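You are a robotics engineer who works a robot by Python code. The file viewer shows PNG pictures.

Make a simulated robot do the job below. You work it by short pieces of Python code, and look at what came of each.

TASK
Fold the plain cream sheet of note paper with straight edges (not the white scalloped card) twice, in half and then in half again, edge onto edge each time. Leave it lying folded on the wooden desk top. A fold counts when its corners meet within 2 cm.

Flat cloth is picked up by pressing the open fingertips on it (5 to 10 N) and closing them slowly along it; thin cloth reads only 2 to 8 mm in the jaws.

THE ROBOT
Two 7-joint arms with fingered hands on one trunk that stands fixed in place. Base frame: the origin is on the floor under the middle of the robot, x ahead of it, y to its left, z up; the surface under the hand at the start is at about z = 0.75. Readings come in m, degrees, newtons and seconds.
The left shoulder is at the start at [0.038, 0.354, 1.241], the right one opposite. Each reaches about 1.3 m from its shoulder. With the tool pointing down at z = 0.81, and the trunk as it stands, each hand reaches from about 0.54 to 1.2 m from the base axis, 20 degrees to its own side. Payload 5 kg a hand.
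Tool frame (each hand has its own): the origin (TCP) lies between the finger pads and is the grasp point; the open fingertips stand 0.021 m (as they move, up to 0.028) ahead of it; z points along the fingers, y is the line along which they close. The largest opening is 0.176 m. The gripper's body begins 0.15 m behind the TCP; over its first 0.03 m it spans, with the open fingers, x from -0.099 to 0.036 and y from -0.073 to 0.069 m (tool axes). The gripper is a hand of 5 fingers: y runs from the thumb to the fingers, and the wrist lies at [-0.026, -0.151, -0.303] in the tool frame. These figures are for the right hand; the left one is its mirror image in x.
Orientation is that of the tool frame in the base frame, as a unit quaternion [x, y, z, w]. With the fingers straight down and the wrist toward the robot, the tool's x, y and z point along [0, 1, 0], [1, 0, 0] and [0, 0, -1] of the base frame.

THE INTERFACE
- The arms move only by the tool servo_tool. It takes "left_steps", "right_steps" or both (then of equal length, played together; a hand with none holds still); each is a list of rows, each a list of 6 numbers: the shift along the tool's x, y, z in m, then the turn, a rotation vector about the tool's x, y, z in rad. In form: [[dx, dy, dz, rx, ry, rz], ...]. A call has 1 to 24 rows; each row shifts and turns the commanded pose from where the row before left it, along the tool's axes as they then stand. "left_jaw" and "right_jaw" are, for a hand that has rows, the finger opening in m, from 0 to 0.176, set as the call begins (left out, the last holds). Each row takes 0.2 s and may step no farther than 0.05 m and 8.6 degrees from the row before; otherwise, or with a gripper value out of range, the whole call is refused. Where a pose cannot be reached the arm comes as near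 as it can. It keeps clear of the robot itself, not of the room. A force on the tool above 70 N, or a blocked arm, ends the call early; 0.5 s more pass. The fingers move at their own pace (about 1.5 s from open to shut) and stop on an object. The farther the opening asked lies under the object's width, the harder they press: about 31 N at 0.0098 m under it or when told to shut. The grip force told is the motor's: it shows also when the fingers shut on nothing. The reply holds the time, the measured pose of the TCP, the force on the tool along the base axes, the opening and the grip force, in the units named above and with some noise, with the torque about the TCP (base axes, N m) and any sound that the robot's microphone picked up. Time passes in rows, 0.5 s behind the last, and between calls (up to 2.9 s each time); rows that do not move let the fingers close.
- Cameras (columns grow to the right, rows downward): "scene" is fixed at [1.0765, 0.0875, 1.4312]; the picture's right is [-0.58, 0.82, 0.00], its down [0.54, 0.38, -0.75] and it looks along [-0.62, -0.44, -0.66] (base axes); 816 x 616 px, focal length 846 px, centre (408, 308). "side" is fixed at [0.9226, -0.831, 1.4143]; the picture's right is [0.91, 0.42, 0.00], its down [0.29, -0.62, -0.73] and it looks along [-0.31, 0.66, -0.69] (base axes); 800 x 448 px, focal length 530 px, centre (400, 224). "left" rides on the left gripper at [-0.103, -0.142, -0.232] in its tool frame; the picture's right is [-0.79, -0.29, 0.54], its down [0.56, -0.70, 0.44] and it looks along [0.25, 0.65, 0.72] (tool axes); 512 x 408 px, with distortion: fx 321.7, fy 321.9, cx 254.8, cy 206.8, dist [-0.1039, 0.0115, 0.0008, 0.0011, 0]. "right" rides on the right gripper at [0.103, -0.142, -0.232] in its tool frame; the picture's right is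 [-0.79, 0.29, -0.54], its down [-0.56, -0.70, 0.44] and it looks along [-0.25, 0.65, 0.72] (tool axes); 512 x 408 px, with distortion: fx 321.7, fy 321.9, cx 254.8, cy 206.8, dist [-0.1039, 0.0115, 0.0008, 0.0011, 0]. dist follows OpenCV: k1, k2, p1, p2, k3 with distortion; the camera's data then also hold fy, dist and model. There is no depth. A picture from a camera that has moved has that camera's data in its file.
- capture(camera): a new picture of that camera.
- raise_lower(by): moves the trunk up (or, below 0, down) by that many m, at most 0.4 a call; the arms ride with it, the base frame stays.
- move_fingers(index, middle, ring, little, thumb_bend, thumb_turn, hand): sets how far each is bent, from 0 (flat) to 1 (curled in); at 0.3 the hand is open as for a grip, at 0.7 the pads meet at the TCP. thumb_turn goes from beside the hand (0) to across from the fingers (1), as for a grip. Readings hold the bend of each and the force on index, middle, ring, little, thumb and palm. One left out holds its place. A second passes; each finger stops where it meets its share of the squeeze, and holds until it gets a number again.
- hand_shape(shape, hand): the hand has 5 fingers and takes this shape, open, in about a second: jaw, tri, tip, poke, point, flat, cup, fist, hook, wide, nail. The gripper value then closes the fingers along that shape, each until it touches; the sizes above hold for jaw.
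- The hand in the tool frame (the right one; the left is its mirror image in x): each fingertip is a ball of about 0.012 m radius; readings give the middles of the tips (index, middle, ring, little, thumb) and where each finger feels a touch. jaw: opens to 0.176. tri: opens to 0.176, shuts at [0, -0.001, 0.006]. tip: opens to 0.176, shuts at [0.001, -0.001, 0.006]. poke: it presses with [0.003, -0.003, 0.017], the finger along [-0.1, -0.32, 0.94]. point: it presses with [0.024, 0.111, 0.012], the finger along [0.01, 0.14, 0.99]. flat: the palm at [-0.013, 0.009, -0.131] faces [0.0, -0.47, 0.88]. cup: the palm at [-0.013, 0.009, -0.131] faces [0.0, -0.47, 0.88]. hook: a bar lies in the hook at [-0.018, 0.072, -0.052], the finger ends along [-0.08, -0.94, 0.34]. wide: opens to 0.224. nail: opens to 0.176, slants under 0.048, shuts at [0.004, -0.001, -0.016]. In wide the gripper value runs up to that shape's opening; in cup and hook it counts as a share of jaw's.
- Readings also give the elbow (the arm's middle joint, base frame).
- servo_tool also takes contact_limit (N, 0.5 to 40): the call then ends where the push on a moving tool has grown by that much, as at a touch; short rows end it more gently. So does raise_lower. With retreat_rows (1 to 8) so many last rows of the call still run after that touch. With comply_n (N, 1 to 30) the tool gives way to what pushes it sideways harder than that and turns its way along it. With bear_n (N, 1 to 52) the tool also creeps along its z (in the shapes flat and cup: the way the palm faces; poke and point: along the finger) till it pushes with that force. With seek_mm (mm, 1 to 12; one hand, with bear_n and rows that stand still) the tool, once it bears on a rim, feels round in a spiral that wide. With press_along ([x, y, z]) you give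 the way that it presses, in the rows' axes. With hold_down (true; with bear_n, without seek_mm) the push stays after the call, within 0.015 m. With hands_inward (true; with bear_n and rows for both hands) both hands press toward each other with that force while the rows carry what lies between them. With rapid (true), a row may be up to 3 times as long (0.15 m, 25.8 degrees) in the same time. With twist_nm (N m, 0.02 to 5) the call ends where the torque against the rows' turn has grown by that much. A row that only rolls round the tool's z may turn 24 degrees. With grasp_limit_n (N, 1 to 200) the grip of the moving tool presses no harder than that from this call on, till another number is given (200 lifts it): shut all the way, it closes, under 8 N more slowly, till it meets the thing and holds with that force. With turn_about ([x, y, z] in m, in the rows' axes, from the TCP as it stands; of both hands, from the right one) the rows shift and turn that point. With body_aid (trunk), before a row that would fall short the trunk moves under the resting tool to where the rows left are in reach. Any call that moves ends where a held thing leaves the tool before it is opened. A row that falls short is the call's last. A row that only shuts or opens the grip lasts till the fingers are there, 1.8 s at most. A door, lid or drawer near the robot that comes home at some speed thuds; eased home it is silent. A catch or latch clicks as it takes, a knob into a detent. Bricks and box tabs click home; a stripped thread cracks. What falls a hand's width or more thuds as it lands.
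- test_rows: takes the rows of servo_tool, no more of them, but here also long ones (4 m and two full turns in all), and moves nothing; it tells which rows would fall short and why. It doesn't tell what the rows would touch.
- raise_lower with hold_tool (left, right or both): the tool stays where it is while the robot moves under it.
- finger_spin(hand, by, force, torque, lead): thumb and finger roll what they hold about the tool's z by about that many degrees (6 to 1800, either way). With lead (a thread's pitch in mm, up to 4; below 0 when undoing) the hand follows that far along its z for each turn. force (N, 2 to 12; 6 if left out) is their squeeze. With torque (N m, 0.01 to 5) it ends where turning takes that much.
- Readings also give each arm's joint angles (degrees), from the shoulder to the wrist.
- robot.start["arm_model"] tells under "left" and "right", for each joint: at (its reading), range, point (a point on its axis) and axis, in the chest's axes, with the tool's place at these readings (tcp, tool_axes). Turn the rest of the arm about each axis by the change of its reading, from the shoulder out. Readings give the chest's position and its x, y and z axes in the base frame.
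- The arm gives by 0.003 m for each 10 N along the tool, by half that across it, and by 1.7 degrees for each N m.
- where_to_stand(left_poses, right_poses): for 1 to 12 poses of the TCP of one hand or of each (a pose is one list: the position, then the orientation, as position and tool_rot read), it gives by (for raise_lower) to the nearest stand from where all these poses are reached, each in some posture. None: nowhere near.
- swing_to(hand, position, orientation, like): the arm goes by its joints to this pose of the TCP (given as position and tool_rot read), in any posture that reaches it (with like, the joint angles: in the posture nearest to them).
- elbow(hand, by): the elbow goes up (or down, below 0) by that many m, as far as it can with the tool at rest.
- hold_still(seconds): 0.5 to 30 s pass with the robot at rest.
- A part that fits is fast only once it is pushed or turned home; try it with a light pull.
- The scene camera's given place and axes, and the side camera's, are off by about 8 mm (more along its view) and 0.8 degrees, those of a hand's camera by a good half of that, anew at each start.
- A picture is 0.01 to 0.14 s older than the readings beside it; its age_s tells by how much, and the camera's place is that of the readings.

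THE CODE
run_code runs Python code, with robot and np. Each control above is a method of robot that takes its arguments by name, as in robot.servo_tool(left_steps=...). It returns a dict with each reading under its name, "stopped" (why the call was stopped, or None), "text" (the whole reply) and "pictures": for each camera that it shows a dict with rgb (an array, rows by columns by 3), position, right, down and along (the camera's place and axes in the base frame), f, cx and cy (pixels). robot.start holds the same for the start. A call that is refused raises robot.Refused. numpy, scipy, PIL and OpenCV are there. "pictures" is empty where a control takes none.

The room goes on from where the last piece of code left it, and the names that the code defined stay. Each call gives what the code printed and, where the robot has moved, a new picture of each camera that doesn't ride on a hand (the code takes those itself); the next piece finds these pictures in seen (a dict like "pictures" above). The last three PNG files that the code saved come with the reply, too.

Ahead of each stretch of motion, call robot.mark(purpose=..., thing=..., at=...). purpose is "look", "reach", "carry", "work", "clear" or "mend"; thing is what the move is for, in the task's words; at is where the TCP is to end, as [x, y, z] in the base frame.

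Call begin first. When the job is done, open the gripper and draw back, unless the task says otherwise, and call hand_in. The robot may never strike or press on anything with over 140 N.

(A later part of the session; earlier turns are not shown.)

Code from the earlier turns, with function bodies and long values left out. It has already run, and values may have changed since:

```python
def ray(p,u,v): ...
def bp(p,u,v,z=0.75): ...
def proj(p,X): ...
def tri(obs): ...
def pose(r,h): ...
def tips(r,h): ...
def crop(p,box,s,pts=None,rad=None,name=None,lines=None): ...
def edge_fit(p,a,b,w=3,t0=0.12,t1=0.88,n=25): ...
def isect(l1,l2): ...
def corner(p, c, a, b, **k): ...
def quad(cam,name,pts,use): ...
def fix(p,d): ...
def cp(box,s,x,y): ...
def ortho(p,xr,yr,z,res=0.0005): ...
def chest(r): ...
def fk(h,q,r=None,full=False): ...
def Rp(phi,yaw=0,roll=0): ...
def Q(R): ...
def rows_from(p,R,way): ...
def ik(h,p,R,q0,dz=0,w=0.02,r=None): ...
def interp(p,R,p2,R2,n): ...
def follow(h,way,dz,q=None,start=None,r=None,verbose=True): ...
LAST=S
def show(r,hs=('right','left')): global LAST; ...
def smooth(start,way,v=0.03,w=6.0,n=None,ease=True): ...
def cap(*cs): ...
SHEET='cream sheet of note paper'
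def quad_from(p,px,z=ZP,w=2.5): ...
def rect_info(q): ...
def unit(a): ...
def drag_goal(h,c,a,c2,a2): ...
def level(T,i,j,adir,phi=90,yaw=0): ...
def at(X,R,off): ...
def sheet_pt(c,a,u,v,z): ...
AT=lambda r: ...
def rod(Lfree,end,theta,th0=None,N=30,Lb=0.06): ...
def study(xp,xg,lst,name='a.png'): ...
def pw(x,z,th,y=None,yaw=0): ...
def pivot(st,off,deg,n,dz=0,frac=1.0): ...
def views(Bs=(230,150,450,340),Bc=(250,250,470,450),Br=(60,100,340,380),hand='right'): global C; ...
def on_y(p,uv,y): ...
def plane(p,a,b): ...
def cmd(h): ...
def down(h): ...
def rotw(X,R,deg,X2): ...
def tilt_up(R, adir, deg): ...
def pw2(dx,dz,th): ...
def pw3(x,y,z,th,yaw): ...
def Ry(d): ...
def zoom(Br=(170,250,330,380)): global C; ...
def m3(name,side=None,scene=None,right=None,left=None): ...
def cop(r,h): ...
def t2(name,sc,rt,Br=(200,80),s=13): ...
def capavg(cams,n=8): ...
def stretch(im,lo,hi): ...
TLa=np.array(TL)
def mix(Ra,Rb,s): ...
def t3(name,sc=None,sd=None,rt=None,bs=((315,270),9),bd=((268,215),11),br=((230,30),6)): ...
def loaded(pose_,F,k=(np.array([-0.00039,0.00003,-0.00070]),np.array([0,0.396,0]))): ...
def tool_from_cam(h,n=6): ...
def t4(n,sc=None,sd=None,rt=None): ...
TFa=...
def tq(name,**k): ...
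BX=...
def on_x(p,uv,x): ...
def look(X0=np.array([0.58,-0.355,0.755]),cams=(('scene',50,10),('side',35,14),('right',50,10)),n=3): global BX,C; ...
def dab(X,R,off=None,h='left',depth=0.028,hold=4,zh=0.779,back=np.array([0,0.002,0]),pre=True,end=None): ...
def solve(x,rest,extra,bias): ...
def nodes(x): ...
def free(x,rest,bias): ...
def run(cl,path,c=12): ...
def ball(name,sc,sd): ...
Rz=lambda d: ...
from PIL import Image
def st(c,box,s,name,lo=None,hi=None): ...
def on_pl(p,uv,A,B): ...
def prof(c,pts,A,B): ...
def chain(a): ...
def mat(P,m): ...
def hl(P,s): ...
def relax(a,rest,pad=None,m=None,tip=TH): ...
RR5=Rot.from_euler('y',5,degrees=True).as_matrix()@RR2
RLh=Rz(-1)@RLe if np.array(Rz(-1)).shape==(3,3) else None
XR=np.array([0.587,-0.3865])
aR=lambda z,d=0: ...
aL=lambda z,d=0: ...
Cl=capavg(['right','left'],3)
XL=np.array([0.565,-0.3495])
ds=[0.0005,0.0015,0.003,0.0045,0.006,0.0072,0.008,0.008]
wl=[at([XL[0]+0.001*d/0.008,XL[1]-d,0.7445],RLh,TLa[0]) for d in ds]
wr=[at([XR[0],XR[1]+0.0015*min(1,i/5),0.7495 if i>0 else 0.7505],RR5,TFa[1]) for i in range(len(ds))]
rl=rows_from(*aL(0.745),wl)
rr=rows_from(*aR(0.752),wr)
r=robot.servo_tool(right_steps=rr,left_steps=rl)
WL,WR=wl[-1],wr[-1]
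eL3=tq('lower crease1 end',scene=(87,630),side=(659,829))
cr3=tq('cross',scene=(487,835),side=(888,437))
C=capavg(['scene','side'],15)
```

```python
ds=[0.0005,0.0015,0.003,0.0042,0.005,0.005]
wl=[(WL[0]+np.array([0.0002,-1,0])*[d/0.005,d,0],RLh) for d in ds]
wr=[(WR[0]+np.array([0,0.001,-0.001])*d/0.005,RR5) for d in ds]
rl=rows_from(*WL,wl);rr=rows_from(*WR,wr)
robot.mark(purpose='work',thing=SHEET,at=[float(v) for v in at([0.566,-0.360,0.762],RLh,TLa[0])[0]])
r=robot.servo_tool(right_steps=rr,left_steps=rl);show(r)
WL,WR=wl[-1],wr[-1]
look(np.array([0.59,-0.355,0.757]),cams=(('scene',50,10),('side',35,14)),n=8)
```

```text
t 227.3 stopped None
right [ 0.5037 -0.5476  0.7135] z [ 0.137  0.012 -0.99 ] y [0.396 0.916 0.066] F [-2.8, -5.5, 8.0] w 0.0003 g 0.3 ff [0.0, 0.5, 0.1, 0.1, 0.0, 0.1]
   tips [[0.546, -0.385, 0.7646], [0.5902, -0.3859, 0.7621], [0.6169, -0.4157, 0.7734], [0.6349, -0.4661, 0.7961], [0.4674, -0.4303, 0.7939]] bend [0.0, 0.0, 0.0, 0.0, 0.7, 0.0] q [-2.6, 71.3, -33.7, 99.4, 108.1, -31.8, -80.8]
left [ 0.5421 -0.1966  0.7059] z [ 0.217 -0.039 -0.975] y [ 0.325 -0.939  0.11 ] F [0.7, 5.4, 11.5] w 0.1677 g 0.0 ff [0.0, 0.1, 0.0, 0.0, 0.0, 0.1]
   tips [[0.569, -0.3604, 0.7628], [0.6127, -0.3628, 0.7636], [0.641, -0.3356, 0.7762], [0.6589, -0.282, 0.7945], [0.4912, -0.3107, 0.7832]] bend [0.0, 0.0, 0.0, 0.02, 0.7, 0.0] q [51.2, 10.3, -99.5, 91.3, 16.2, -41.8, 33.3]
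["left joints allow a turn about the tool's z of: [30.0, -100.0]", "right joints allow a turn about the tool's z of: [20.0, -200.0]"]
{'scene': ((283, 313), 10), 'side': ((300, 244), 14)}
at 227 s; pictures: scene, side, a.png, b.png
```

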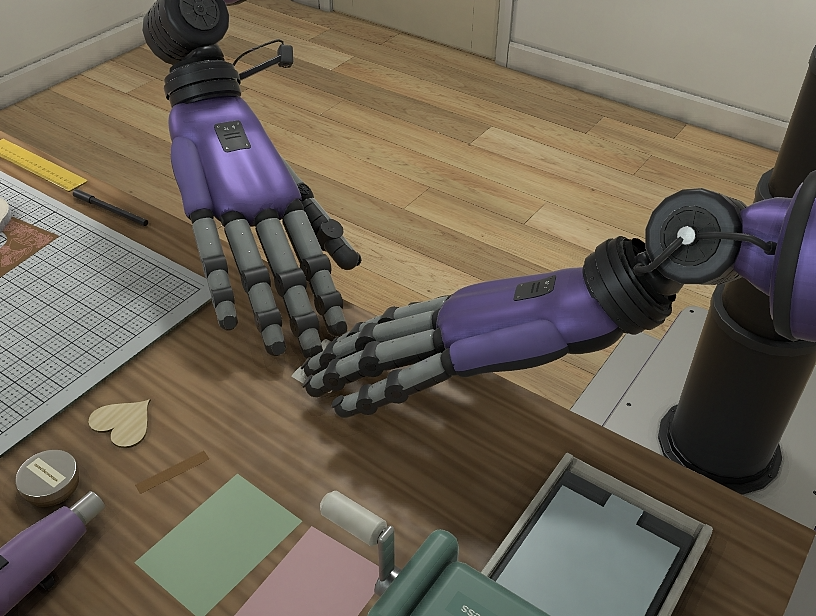

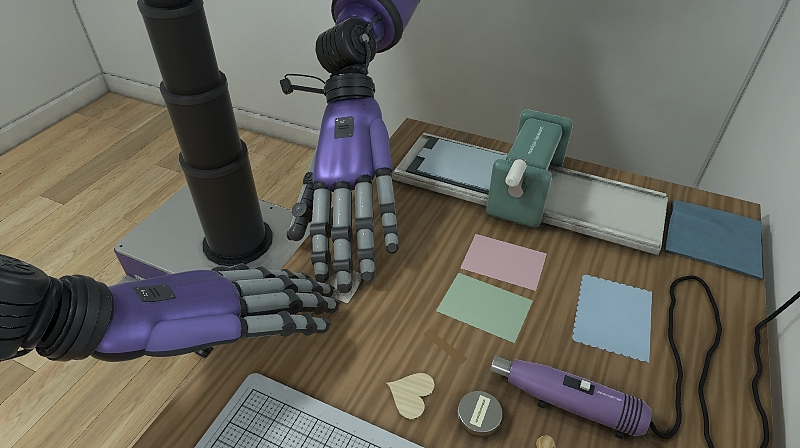

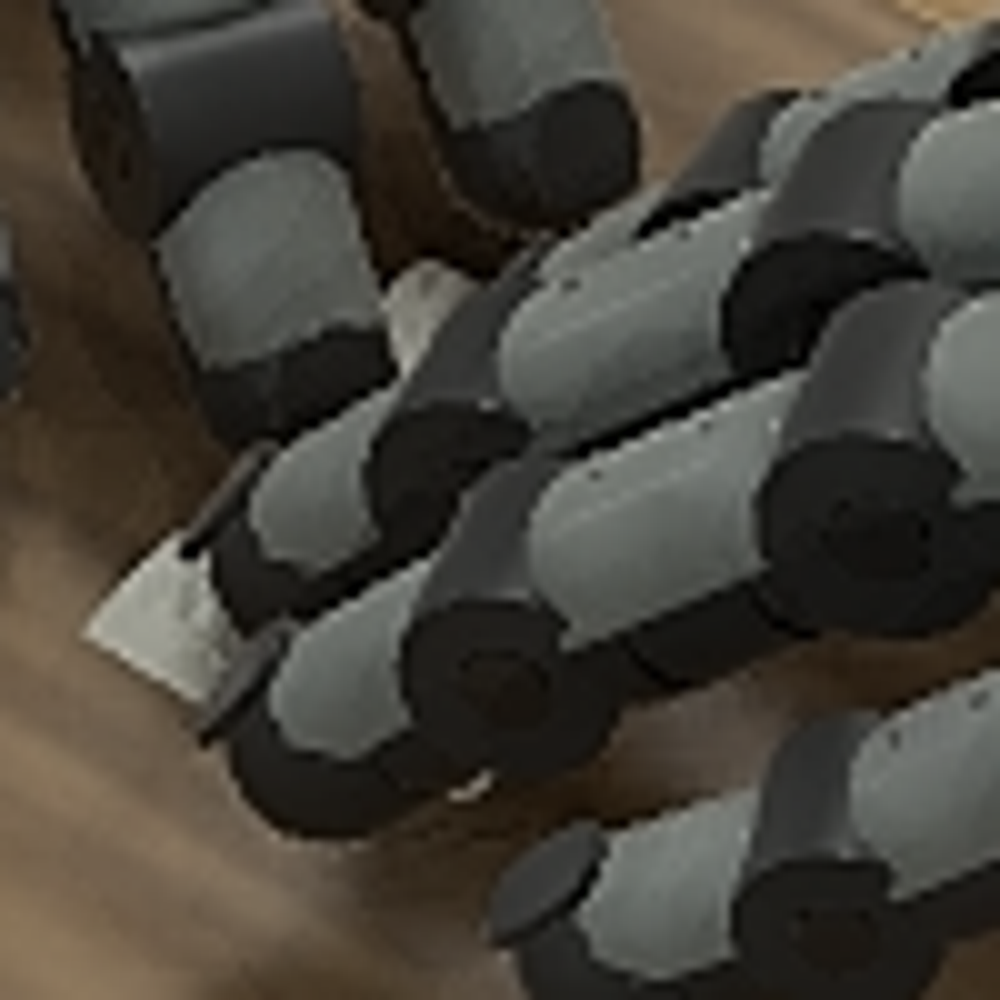

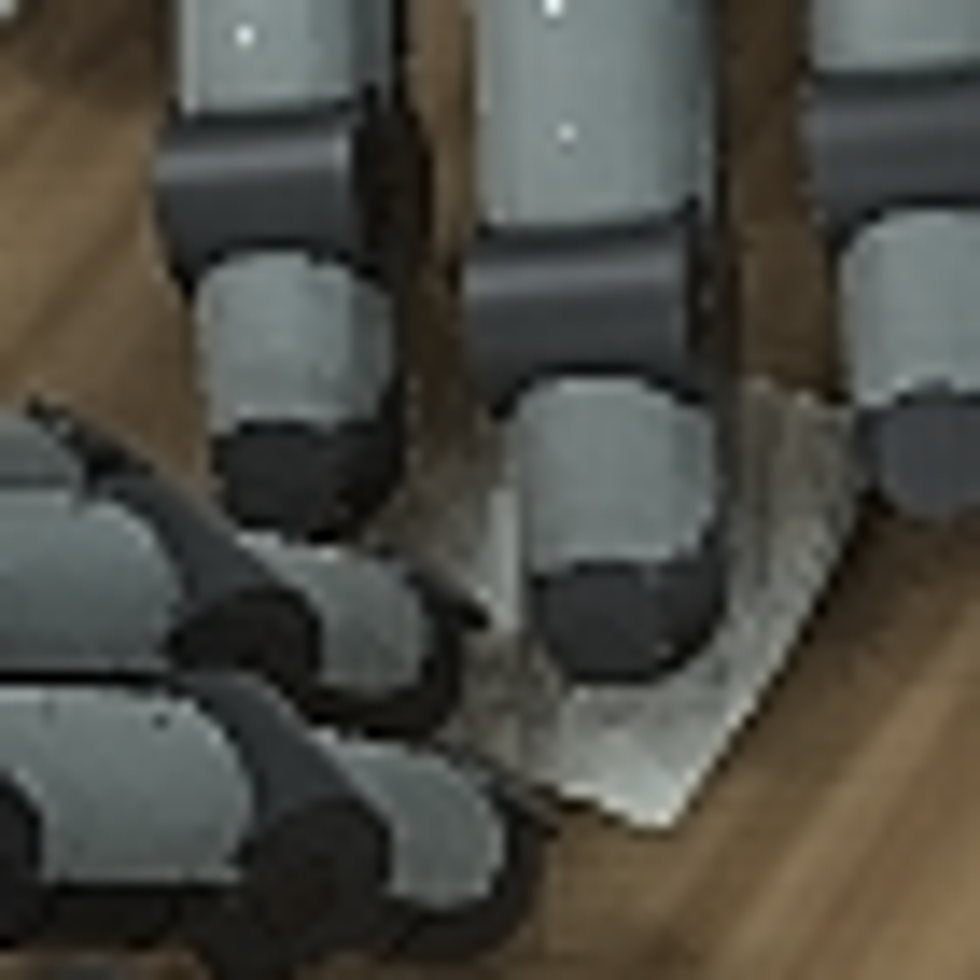

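```python
eL4=tq('lower crease1 end',scene=(79,634),side=(668,832))
cr4=tq('cross',scene=(455,800),side=(866,420))
cr4b=tq('cross',scene=(455,800),side=(862,440))
print('c2',bp(C['scene'],*cp(*BX['scene'],428,258),0.752).round(4))
print(cr4-eL4,cr4b-eL4)
C=capavg(['scene','side'],20)
st('scene',(288,335,343,400),15,'a.png');st('side',(325,265,370,307),22,'b.png')
st('scene',(288,360,313,388),34,'c.png',lo=120,hi=190)
```

```text
lower crease1 end [ 0.6284 -0.3853  0.7517] [0.0001 0.0001]
cross [ 0.6269 -0.3301  0.7611] [0.0024 0.0024]
cross [ 0.6263 -0.3312  0.7591] [0.0017 0.0017]
c2 [ 0.5594 -0.392   0.752 ]
[-0.0015  0.0553  0.0094] [-0.002   0.0542  0.0074]
at 227 s; pictures: a.png, b.png, c.png
```

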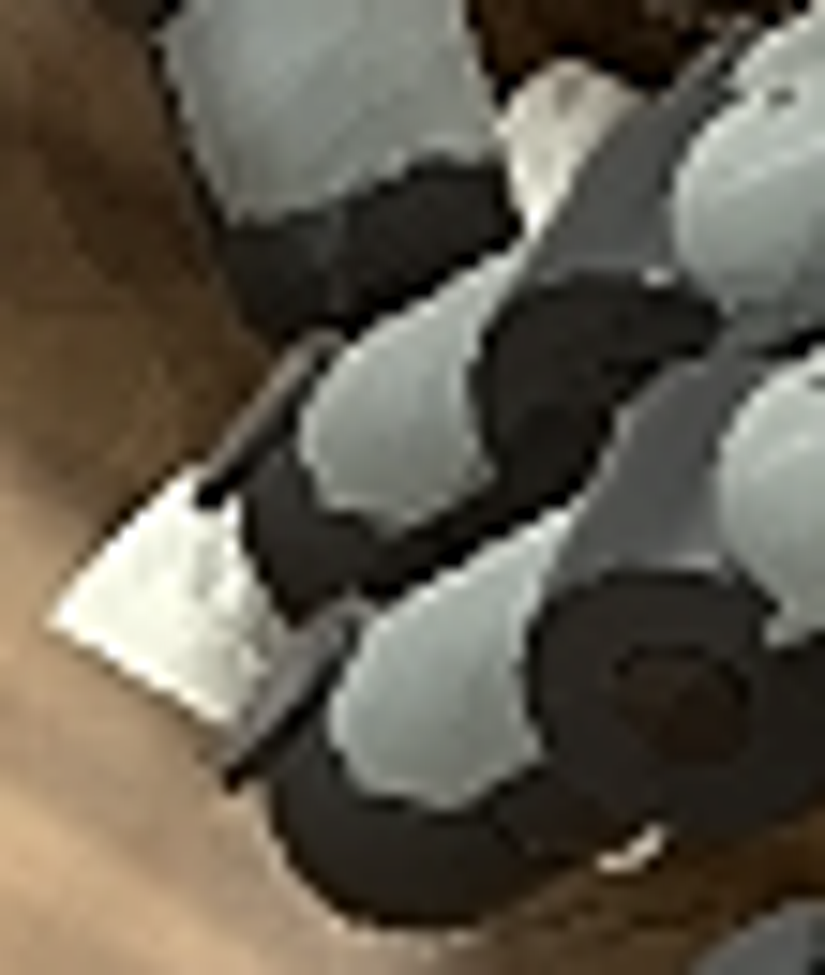

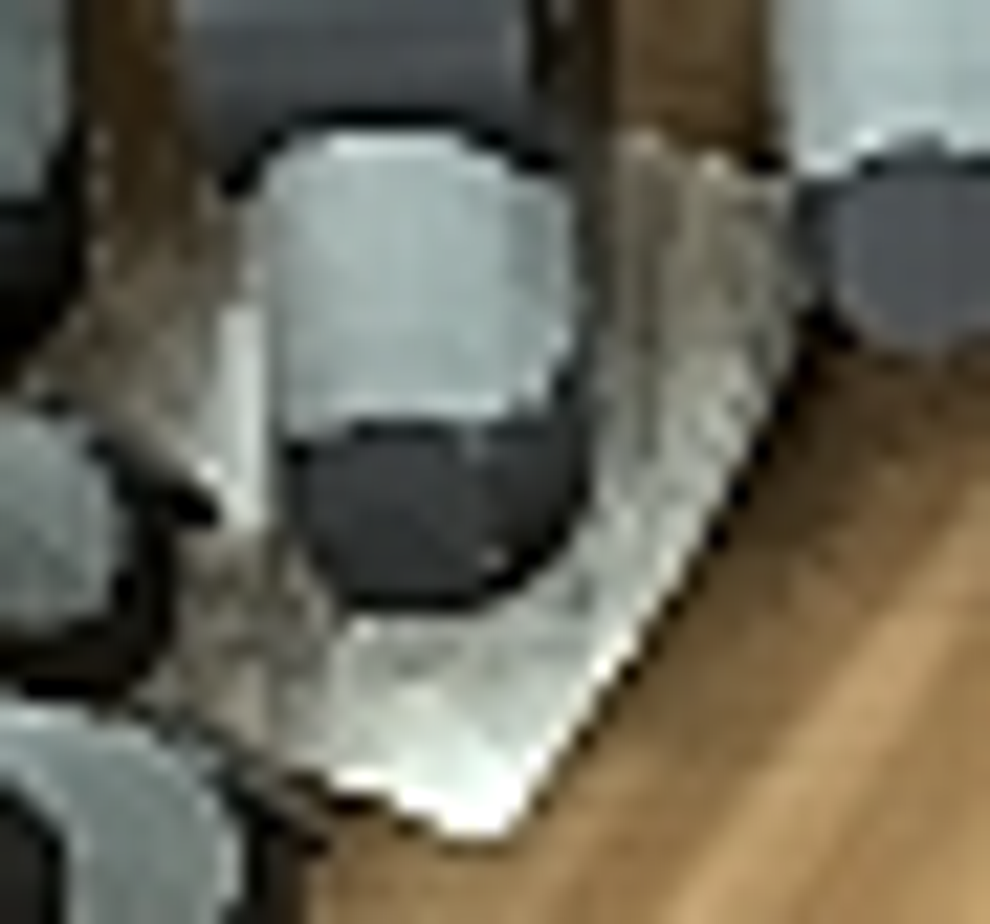

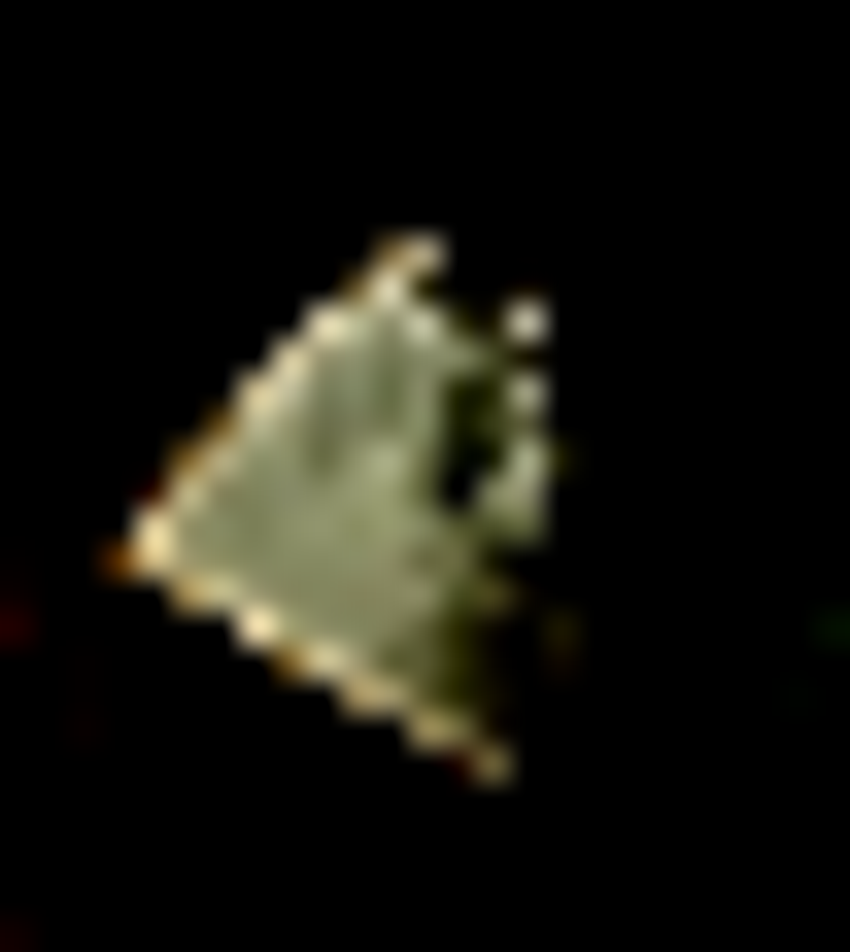

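```python
for x in (0.626,0.627,0.628):print(on_x(C['side'],cp(*BX['side'],866,418),x).round(4))
ds=[0.0008,0.0018,0.0027,0.0027]
wl=[(WL[0]+np.array([0,-d,-0.001*d/0.0027]),RLh) for d in ds]
rl=rows_from(*WL,wl)
robot.mark(purpose='work',thing=SHEET,at=[float(v) for v in at([0.567,-0.363,0.762],RLh,TLa[0])[0]])
r=robot.servo_tool(left_steps=rl);show(r)
WL=wl[-1]
look(np.array([0.59,-0.355,0.757]),cams=(('scene',50,10),('side',35,14)),n=10)
st('side',(305,255,370,307),15,'c.png')
```

```text
[ 0.626  -0.3316  0.7651]
[ 0.627  -0.3333  0.7673]
[ 0.628  -0.3349  0.7695]
t 228.6 stopped None
right [ 0.5038 -0.5475  0.7135] z [ 0.135  0.012 -0.991] y [0.398 0.915 0.066] F [-0.7, -3.8, 8.0] w 0.0003 g 0.1 ff [0.0, 0.3, 0.0, 0.0, 0.0, 0.0]
   tips [[0.5465, -0.385, 0.7646], [0.5907, -0.3859, 0.762], [0.6174, -0.4158, 0.7732], [0.6353, -0.4663, 0.7958], [0.4679, -0.4302, 0.794]] bend [0.0, 0.0, 0.0, 0.0, 0.7, 0.0] q [-2.5, 71.3, -33.8, 99.6, 107.7, -31.7, -80.3]
left [ 0.5406 -0.1994  0.7053] z [ 0.211 -0.042 -0.977] y [ 0.329 -0.938  0.111] F [-0.3, 5.2, 11.0] w 0.0 g 0.0 ff [0.1, 0.1, 0.0, 0.1, 0.1, 0.1]
   tips [[0.5684, -0.363, 0.7626], [0.6114, -0.366, 0.7621], [0.6404, -0.3378, 0.7755], [0.6582, -0.2841, 0.7935], [0.4905, -0.3134, 0.7833]] bend [0.0, 0.0, 0.0, 0.02, 0.7, 0.0] q [51.1, 10.2, -99.4, 91.2, 16.1, -41.7, 33.4]
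["left joints allow a turn about the tool's z of: [30.0, -100.0]"]
{'scene': ((283, 313), 10), 'side': ((300, 244), 14)}
at 229 s; pictures: scene, side, a.png, b.png, c.png
```

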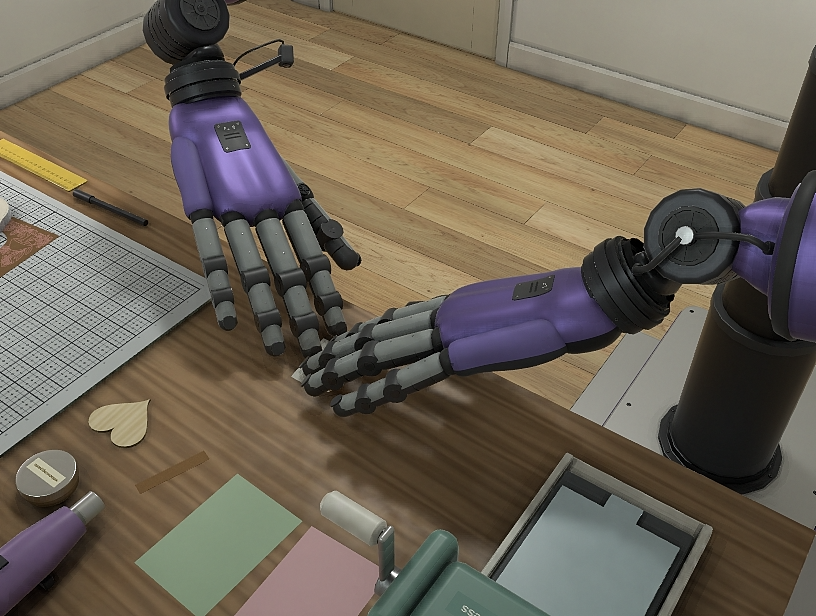

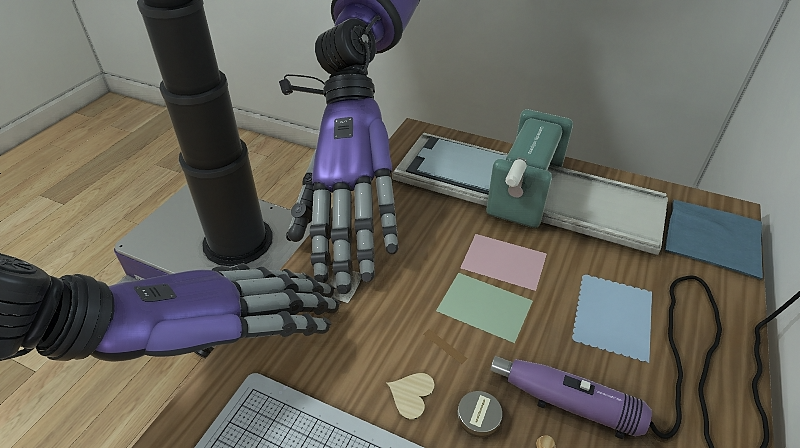

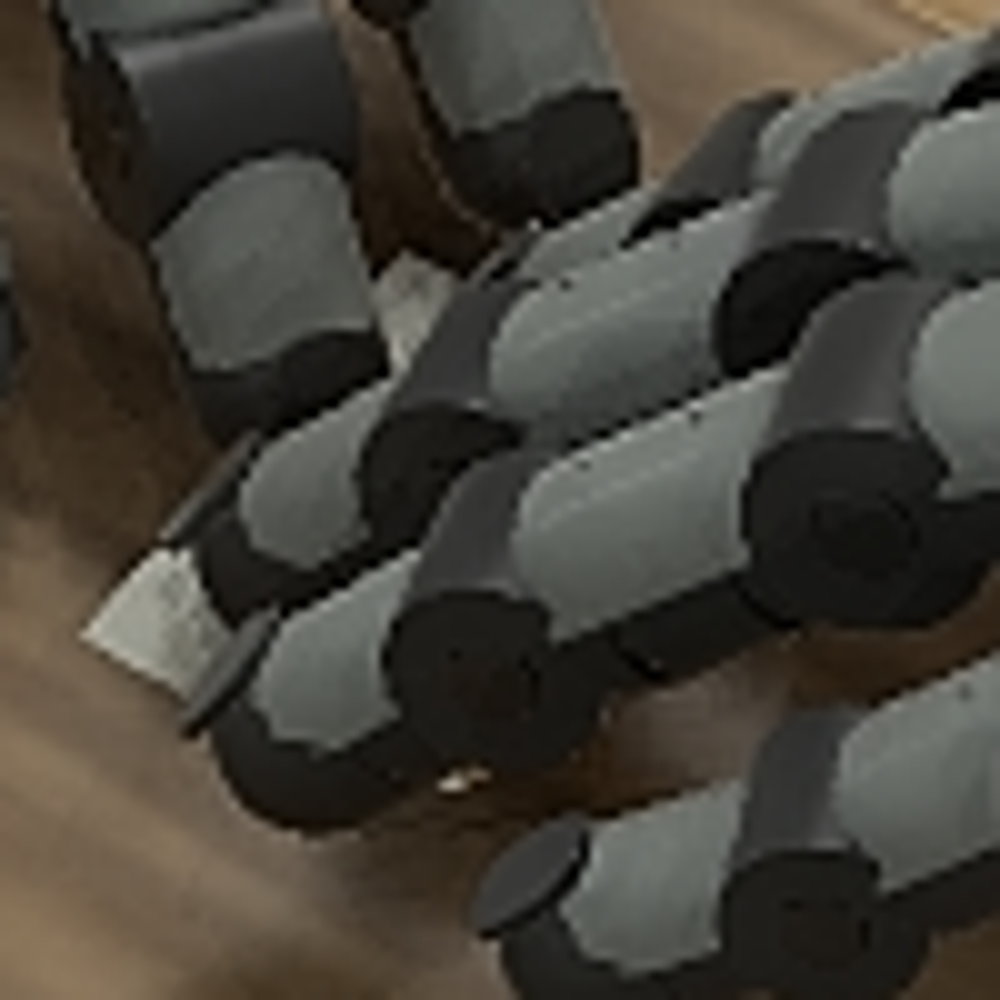

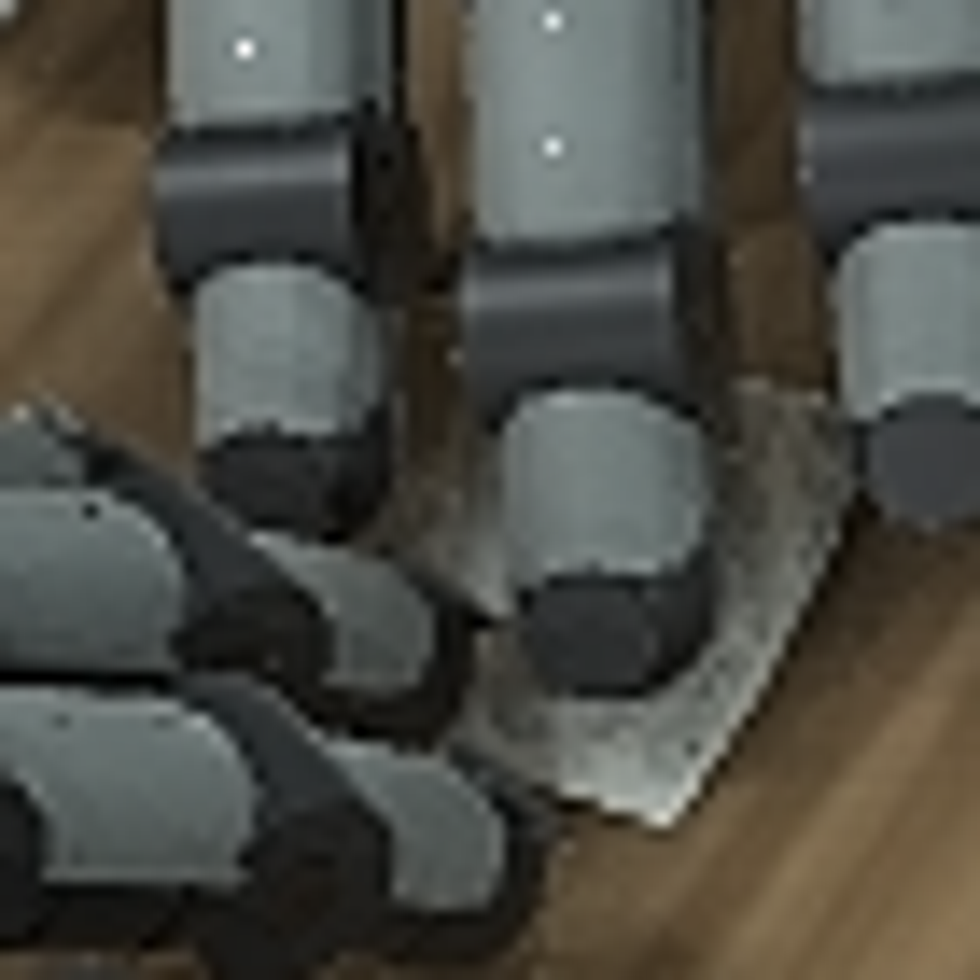

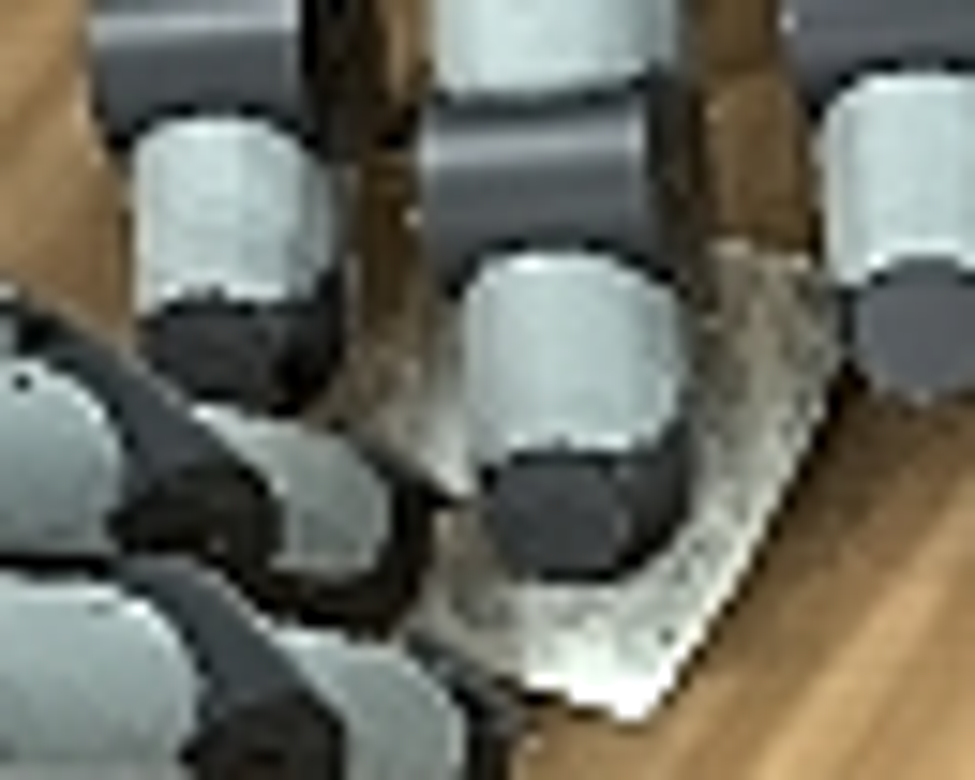

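```python
robot.mark(purpose='clear',thing=SHEET,at=[float(v) for v in at([0.572,-0.265,0.815],RLh,TLa[0])[0]])
cL=WL[0]+RLh@TLa[0];cR=WR[0]+RR5@TFa[1];print(cL,cR)
L=lambda dy,z:at([cL[0],cL[1]+dy,z],RLh,TLa[0]);Rq=lambda dy,z:at([cR[0],cR[1]+dy,z],RR5,TFa[1])
wl=[L(0.001,0.747),L(0.0025,0.753),L(0.004,0.759),L(0.0055,0.764),L(0.007,0.769),L(0.008,0.775),L(0.009,0.783),L(0.012,0.792)]
wl+=smooth(wl[-1],[L(0.035,0.806),at([0.572,-0.265,0.815],RLh,TLa[0])],n=9)
wr=[WR]*5+[Rq(-0.001,0.753),Rq(-0.002,0.759),Rq(-0.003,0.764),Rq(-0.005,0.770),Rq(-0.009,0.778)]
wr+=smooth(wr[-1],[Rq(-0.025,0.795),at([0.590,-0.460,0.812],RR5,TFa[1])],n=7)
print(len(wl),len(wr))
rl=rows_from(*WL,wl);rr=rows_from(*WR,wr)
t=robot.test_rows(right_steps=rr,left_steps=rl)['text'];print(t[:500])
assert t.startswith('every row is in reach')
r=robot.servo_tool(right_steps=rr,left_steps=rl);show(r)
WL,WR=wl[-1],wr[-1]
look(np.array([0.59,-0.358,0.757]),cams=(('scene',50,10),('side',35,14),('left',60,8)),n=10)
```

```text
[ 0.5662 -0.3652  0.7435] [ 0.587  -0.384   0.7485]
17 17
every row is in reach
left fingertips at the last pose, as now bent (base frame): [[0.572, -0.265, 0.816], [0.615, -0.269, 0.815], [0.645, -0.242, 0.83], [0.663, -0.189, 0.851], [0.495, -0.217, 0.841]]
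right fingertips at the last pose, as now bent (base frame): [[0.546, -0.459, 0.815], [0.59, -0.459, 0.811], [0.618, -0.489, 0.823], [0.637, -0.538, 0.848], [0.469, -0.504, 0.848]]
t 232.5 stopped None
right [ 0.5046 -0.6251  0.7705] z [ 0.11  -0.018 -0.994] y [0.387 0.922 0.026] F [0.8, -0.3, -0.3] w 0.0003 g 0.1 ff [0.0, 0.1, 0.1, 0.0, 0.1, 0.0]
   tips [[0.546, -0.4609, 0.8159], [0.5905, -0.461, 0.8115], [0.6179, -0.4902, 0.8231], [0.637, -0.5397, 0.8468], [0.4687, -0.5049, 0.8469]] bend [0.0, 0.0, 0.0, 0.0, 0.7, 0.0] q [-5.6, 79.4, -28.7, 98.9, 117.5, -36.2, -85.8]
left [ 0.5455 -0.101   0.7699] z [ 0.198  0.02  -0.98 ] y [ 0.326 -0.944  0.047] F [0.3, -0.1, -0.1] w 0.1679 g 0.1 ff [0.0, 0.1, 0.0, 0.0, 0.0, 0.1]
   tips [[0.5725, -0.2671, 0.8162], [0.6169, -0.2715, 0.8155], [0.6456, -0.2439, 0.8299], [0.6638, -0.1915, 0.851], [0.4959, -0.2195, 0.8412]] bend [0.0, 0.0, 0.0, 0.02, 0.7, 0.0] q [58.1, 20.5, -100.2, 105.3, 23.6, -47.2, 31.0]
["left joints allow a turn about the tool's z of: [30.0, -130.0]", "right joints allow a turn about the tool's z of: [20.0, -150.0]"]
{'scene': ((281, 312), 10), 'side': ((299, 245), 14), 'left': ((174, 46), 8)}
at 232 s; pictures: scene, side, a.png, b.png, c.png
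```

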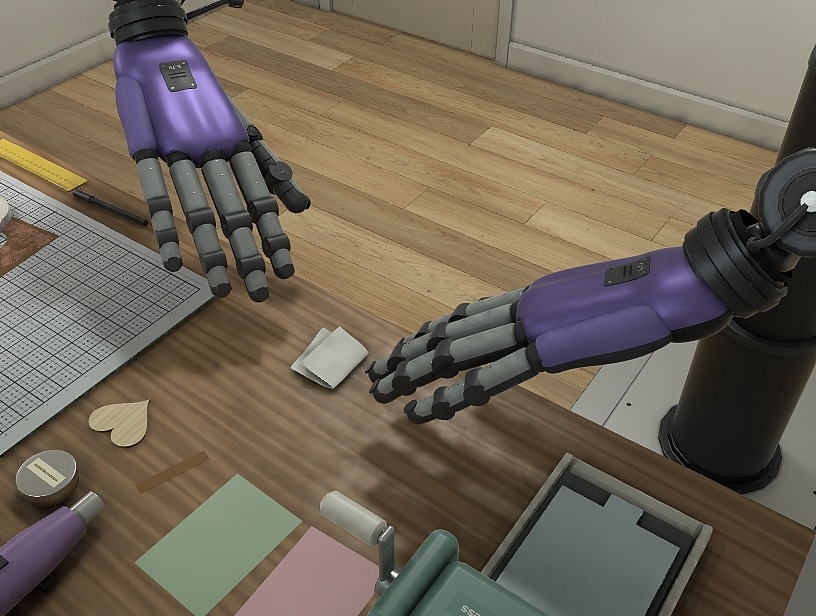

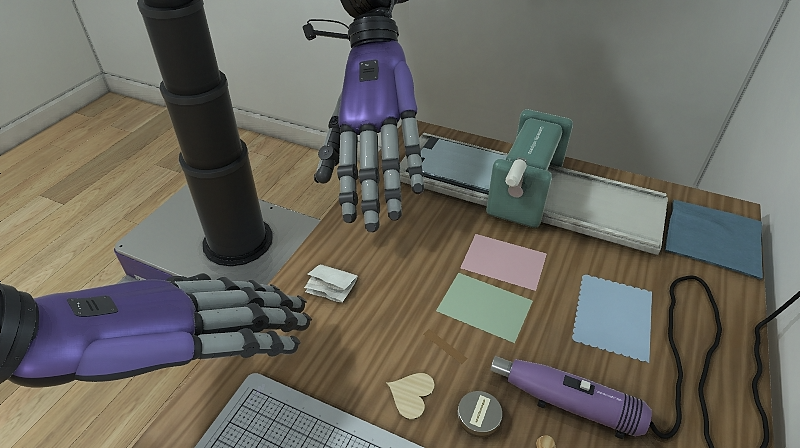

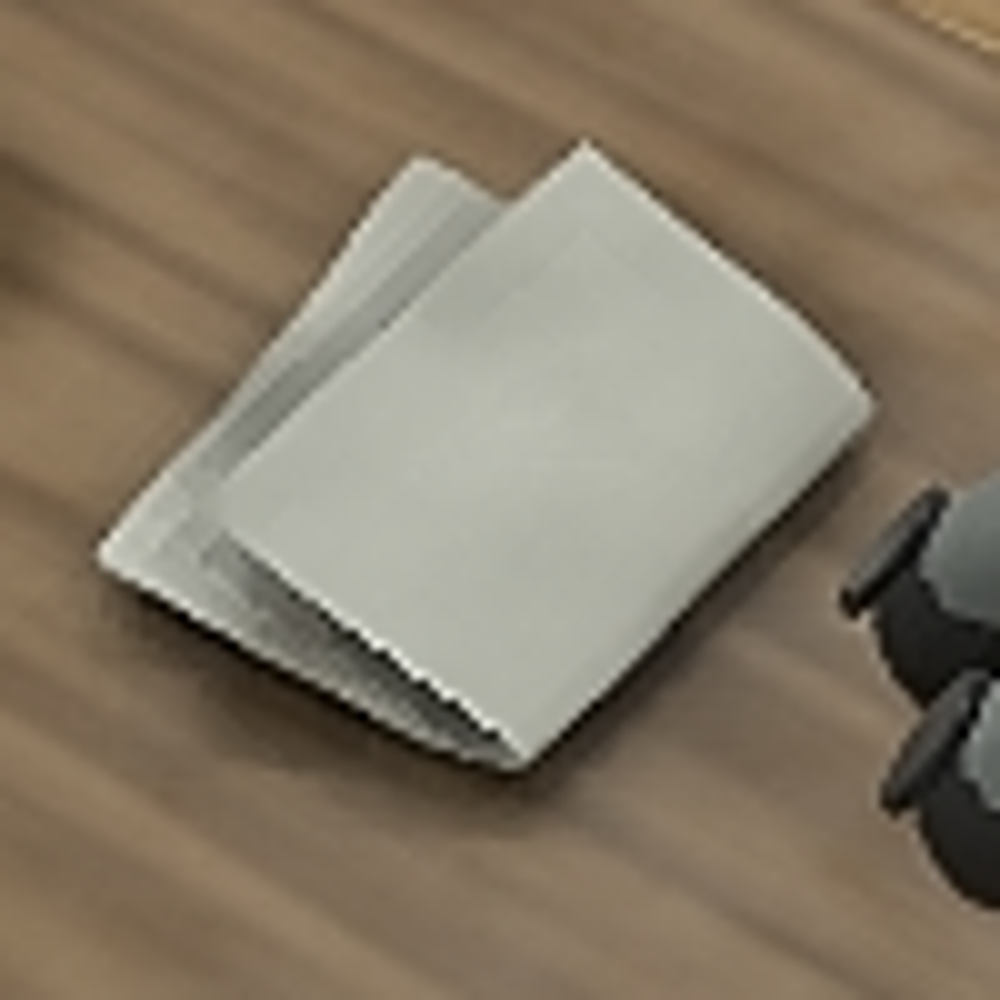

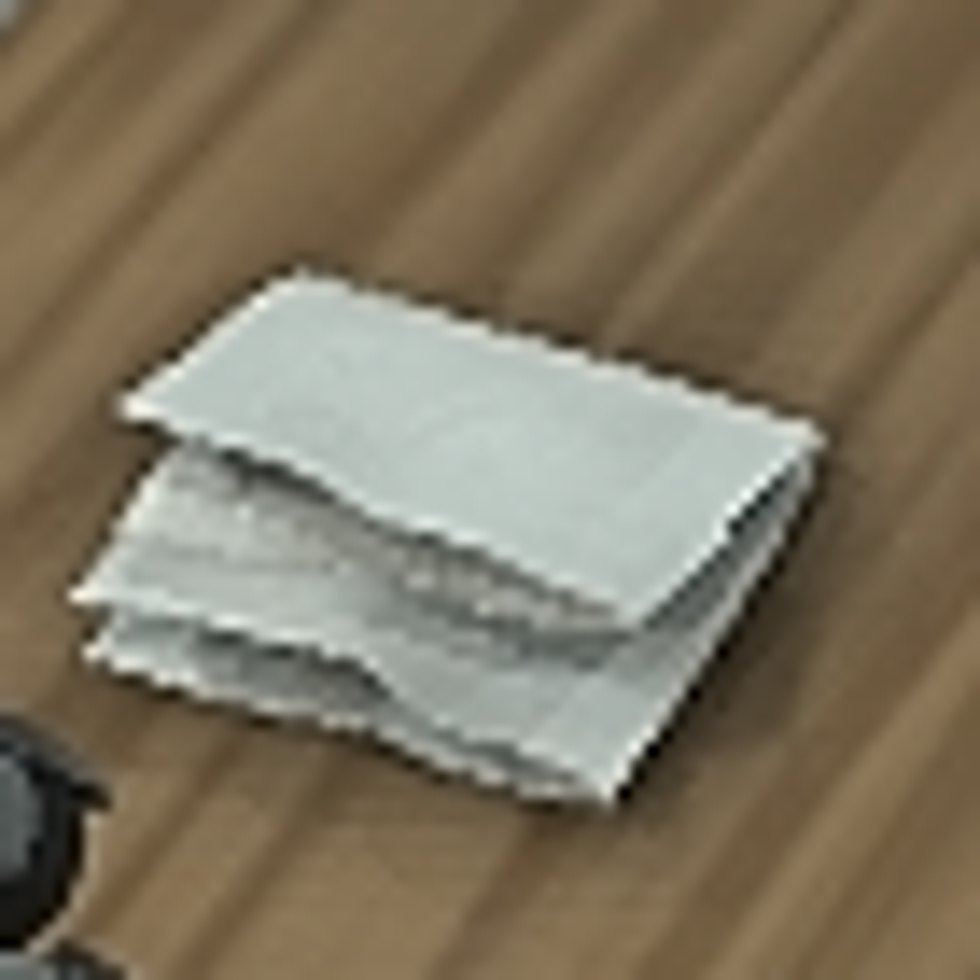

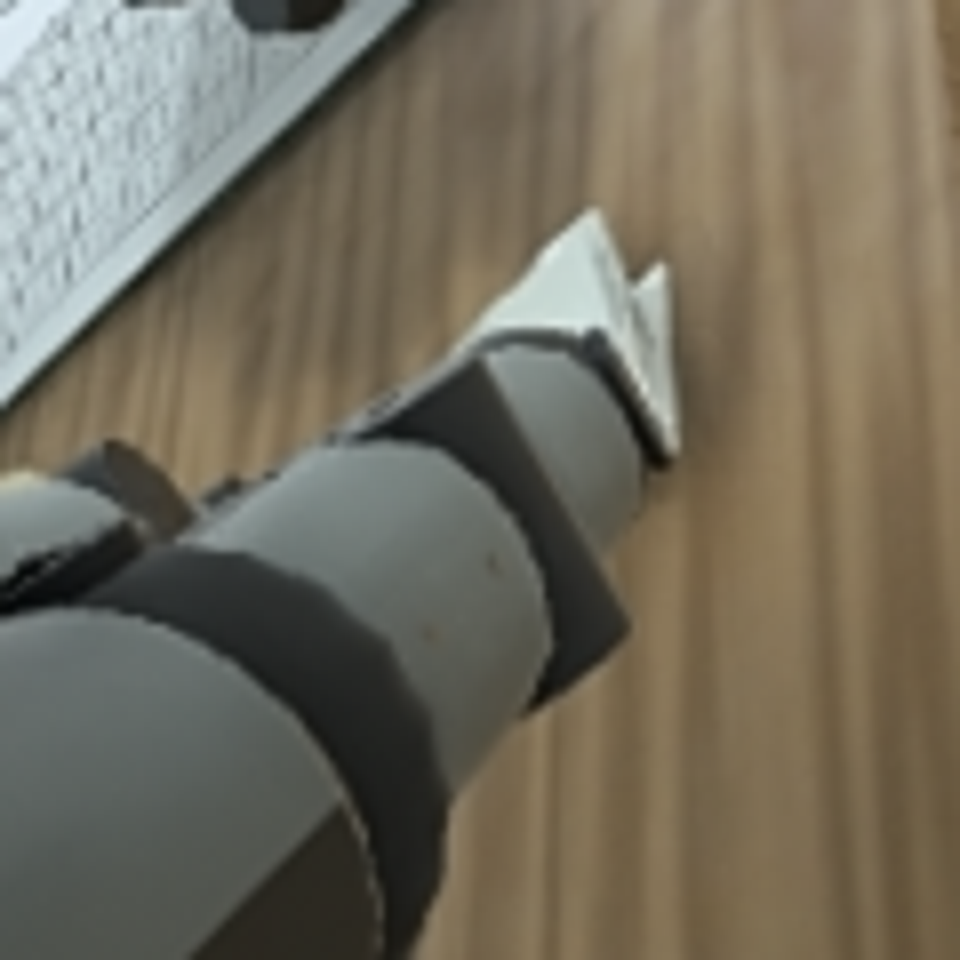

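```python
eL=tq('lower crease1 end',scene=(95,560),side=(612,806))
eF=tq('flap crease1 end',scene=(200,515),side=(636,622))
c2=tq('c2',scene=(420,154),side=(68,598))
c4=tq('c4',scene=(586,139),side=(116,408))
cr=tq('cross',scene=(530,762),side=(826,438))
for z in (0.7505,0.753,0.756):print('c1?',bp(C['side'],*cp(*BX['side'],82,657),z).round(4))
print('c4 3 cams');tq('c4',scene=(586,139),side=(116,408),left=(596,205))
tq('c2',scene=(420,154),side=(68,598),left=(663,260))
no=tq('nose open',scene=(877,405),left=(678,455))
n=np.linalg.norm
print('ends',n(eL-eF),'c2c4',n(c2-c4))
def prof(c,pts,A,B):
    u=(B-A)*[1,1,0];u/=np.linalg.norm(u)
    out=[]
    for uv in pts:
        X=on_pl(C[c],cp(*BX[c],*uv),A,B);out.append([round(float(1e3*(X-A)@u),1),round(float(1e3*(X[2]-0.75)),1)])
    return out
print('flap crease1',prof('scene',[(530,762),(490,727),(440,690),(385,648),(320,600),(260,557),(200,515)],cr,eF))
print('lower crease1',prof('scene',[(520,770),(480,767),(440,752),(390,728),(330,695),(260,655),(180,610),(95,560)],cr,eL))
print('flap open',prof('scene',[(877,405),(845,367),(805,323),(750,275),(700,232),(640,183),(586,139)],no,c4))
st('scene',(315,320,375,365),16,'a.png');st('side',(300,262,345,302),22,'b.png');st('left',(225,65,270,110),22,'c.png')
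```

```text
lower crease1 end [ 0.6226 -0.3905  0.757 ] [0.0001 0.0001]
flap crease1 end [ 0.6193 -0.3761  0.7707] [0.0005 0.0005]
c2 [ 0.5573 -0.3966  0.7665] [0.0004 0.0004]
c4 [ 0.5518 -0.3761  0.7754] [0. 0.]
cross [ 0.6182 -0.3321  0.7564] [0.0005 0.0005]
c1? [ 0.554  -0.3926  0.7505]
c1? [ 0.5554 -0.3942  0.753 ]
c1? [ 0.5571 -0.3962  0.756 ]
c4 3 cams
c4 [ 0.5488 -0.3774  0.7738] [0.0013 0.0031 0.0038]
c2 [ 0.5524 -0.3946  0.7569] [0.0072 0.0038 0.0066]
nose open [ 0.549  -0.3369  0.7525] [0.0004 0.0004]
ends 0.020180213333117876 c2c4 0.0229930393352446
flap crease1 [[-0.4, 7.3], [4.9, 9.6], [11.7, 11.4], [19.1, 13.7], [28.0, 16.0], [36.2, 18.0], [44.5, 19.8]]
lower crease1 [[1.0, 5.1], [6.5, 2.5], [11.9, 1.9], [18.6, 2.0], [26.7, 2.9], [36.1, 4.1], [46.9, 5.4], [58.5, 7.1]]
flap open [[0.1, 3.0], [4.4, 6.9], [9.7, 11.2], [17.1, 15.1], [23.9, 18.5], [32.0, 22.2], [39.3, 25.5]]
at 232 s; pictures: a.png, b.png, c.png
```

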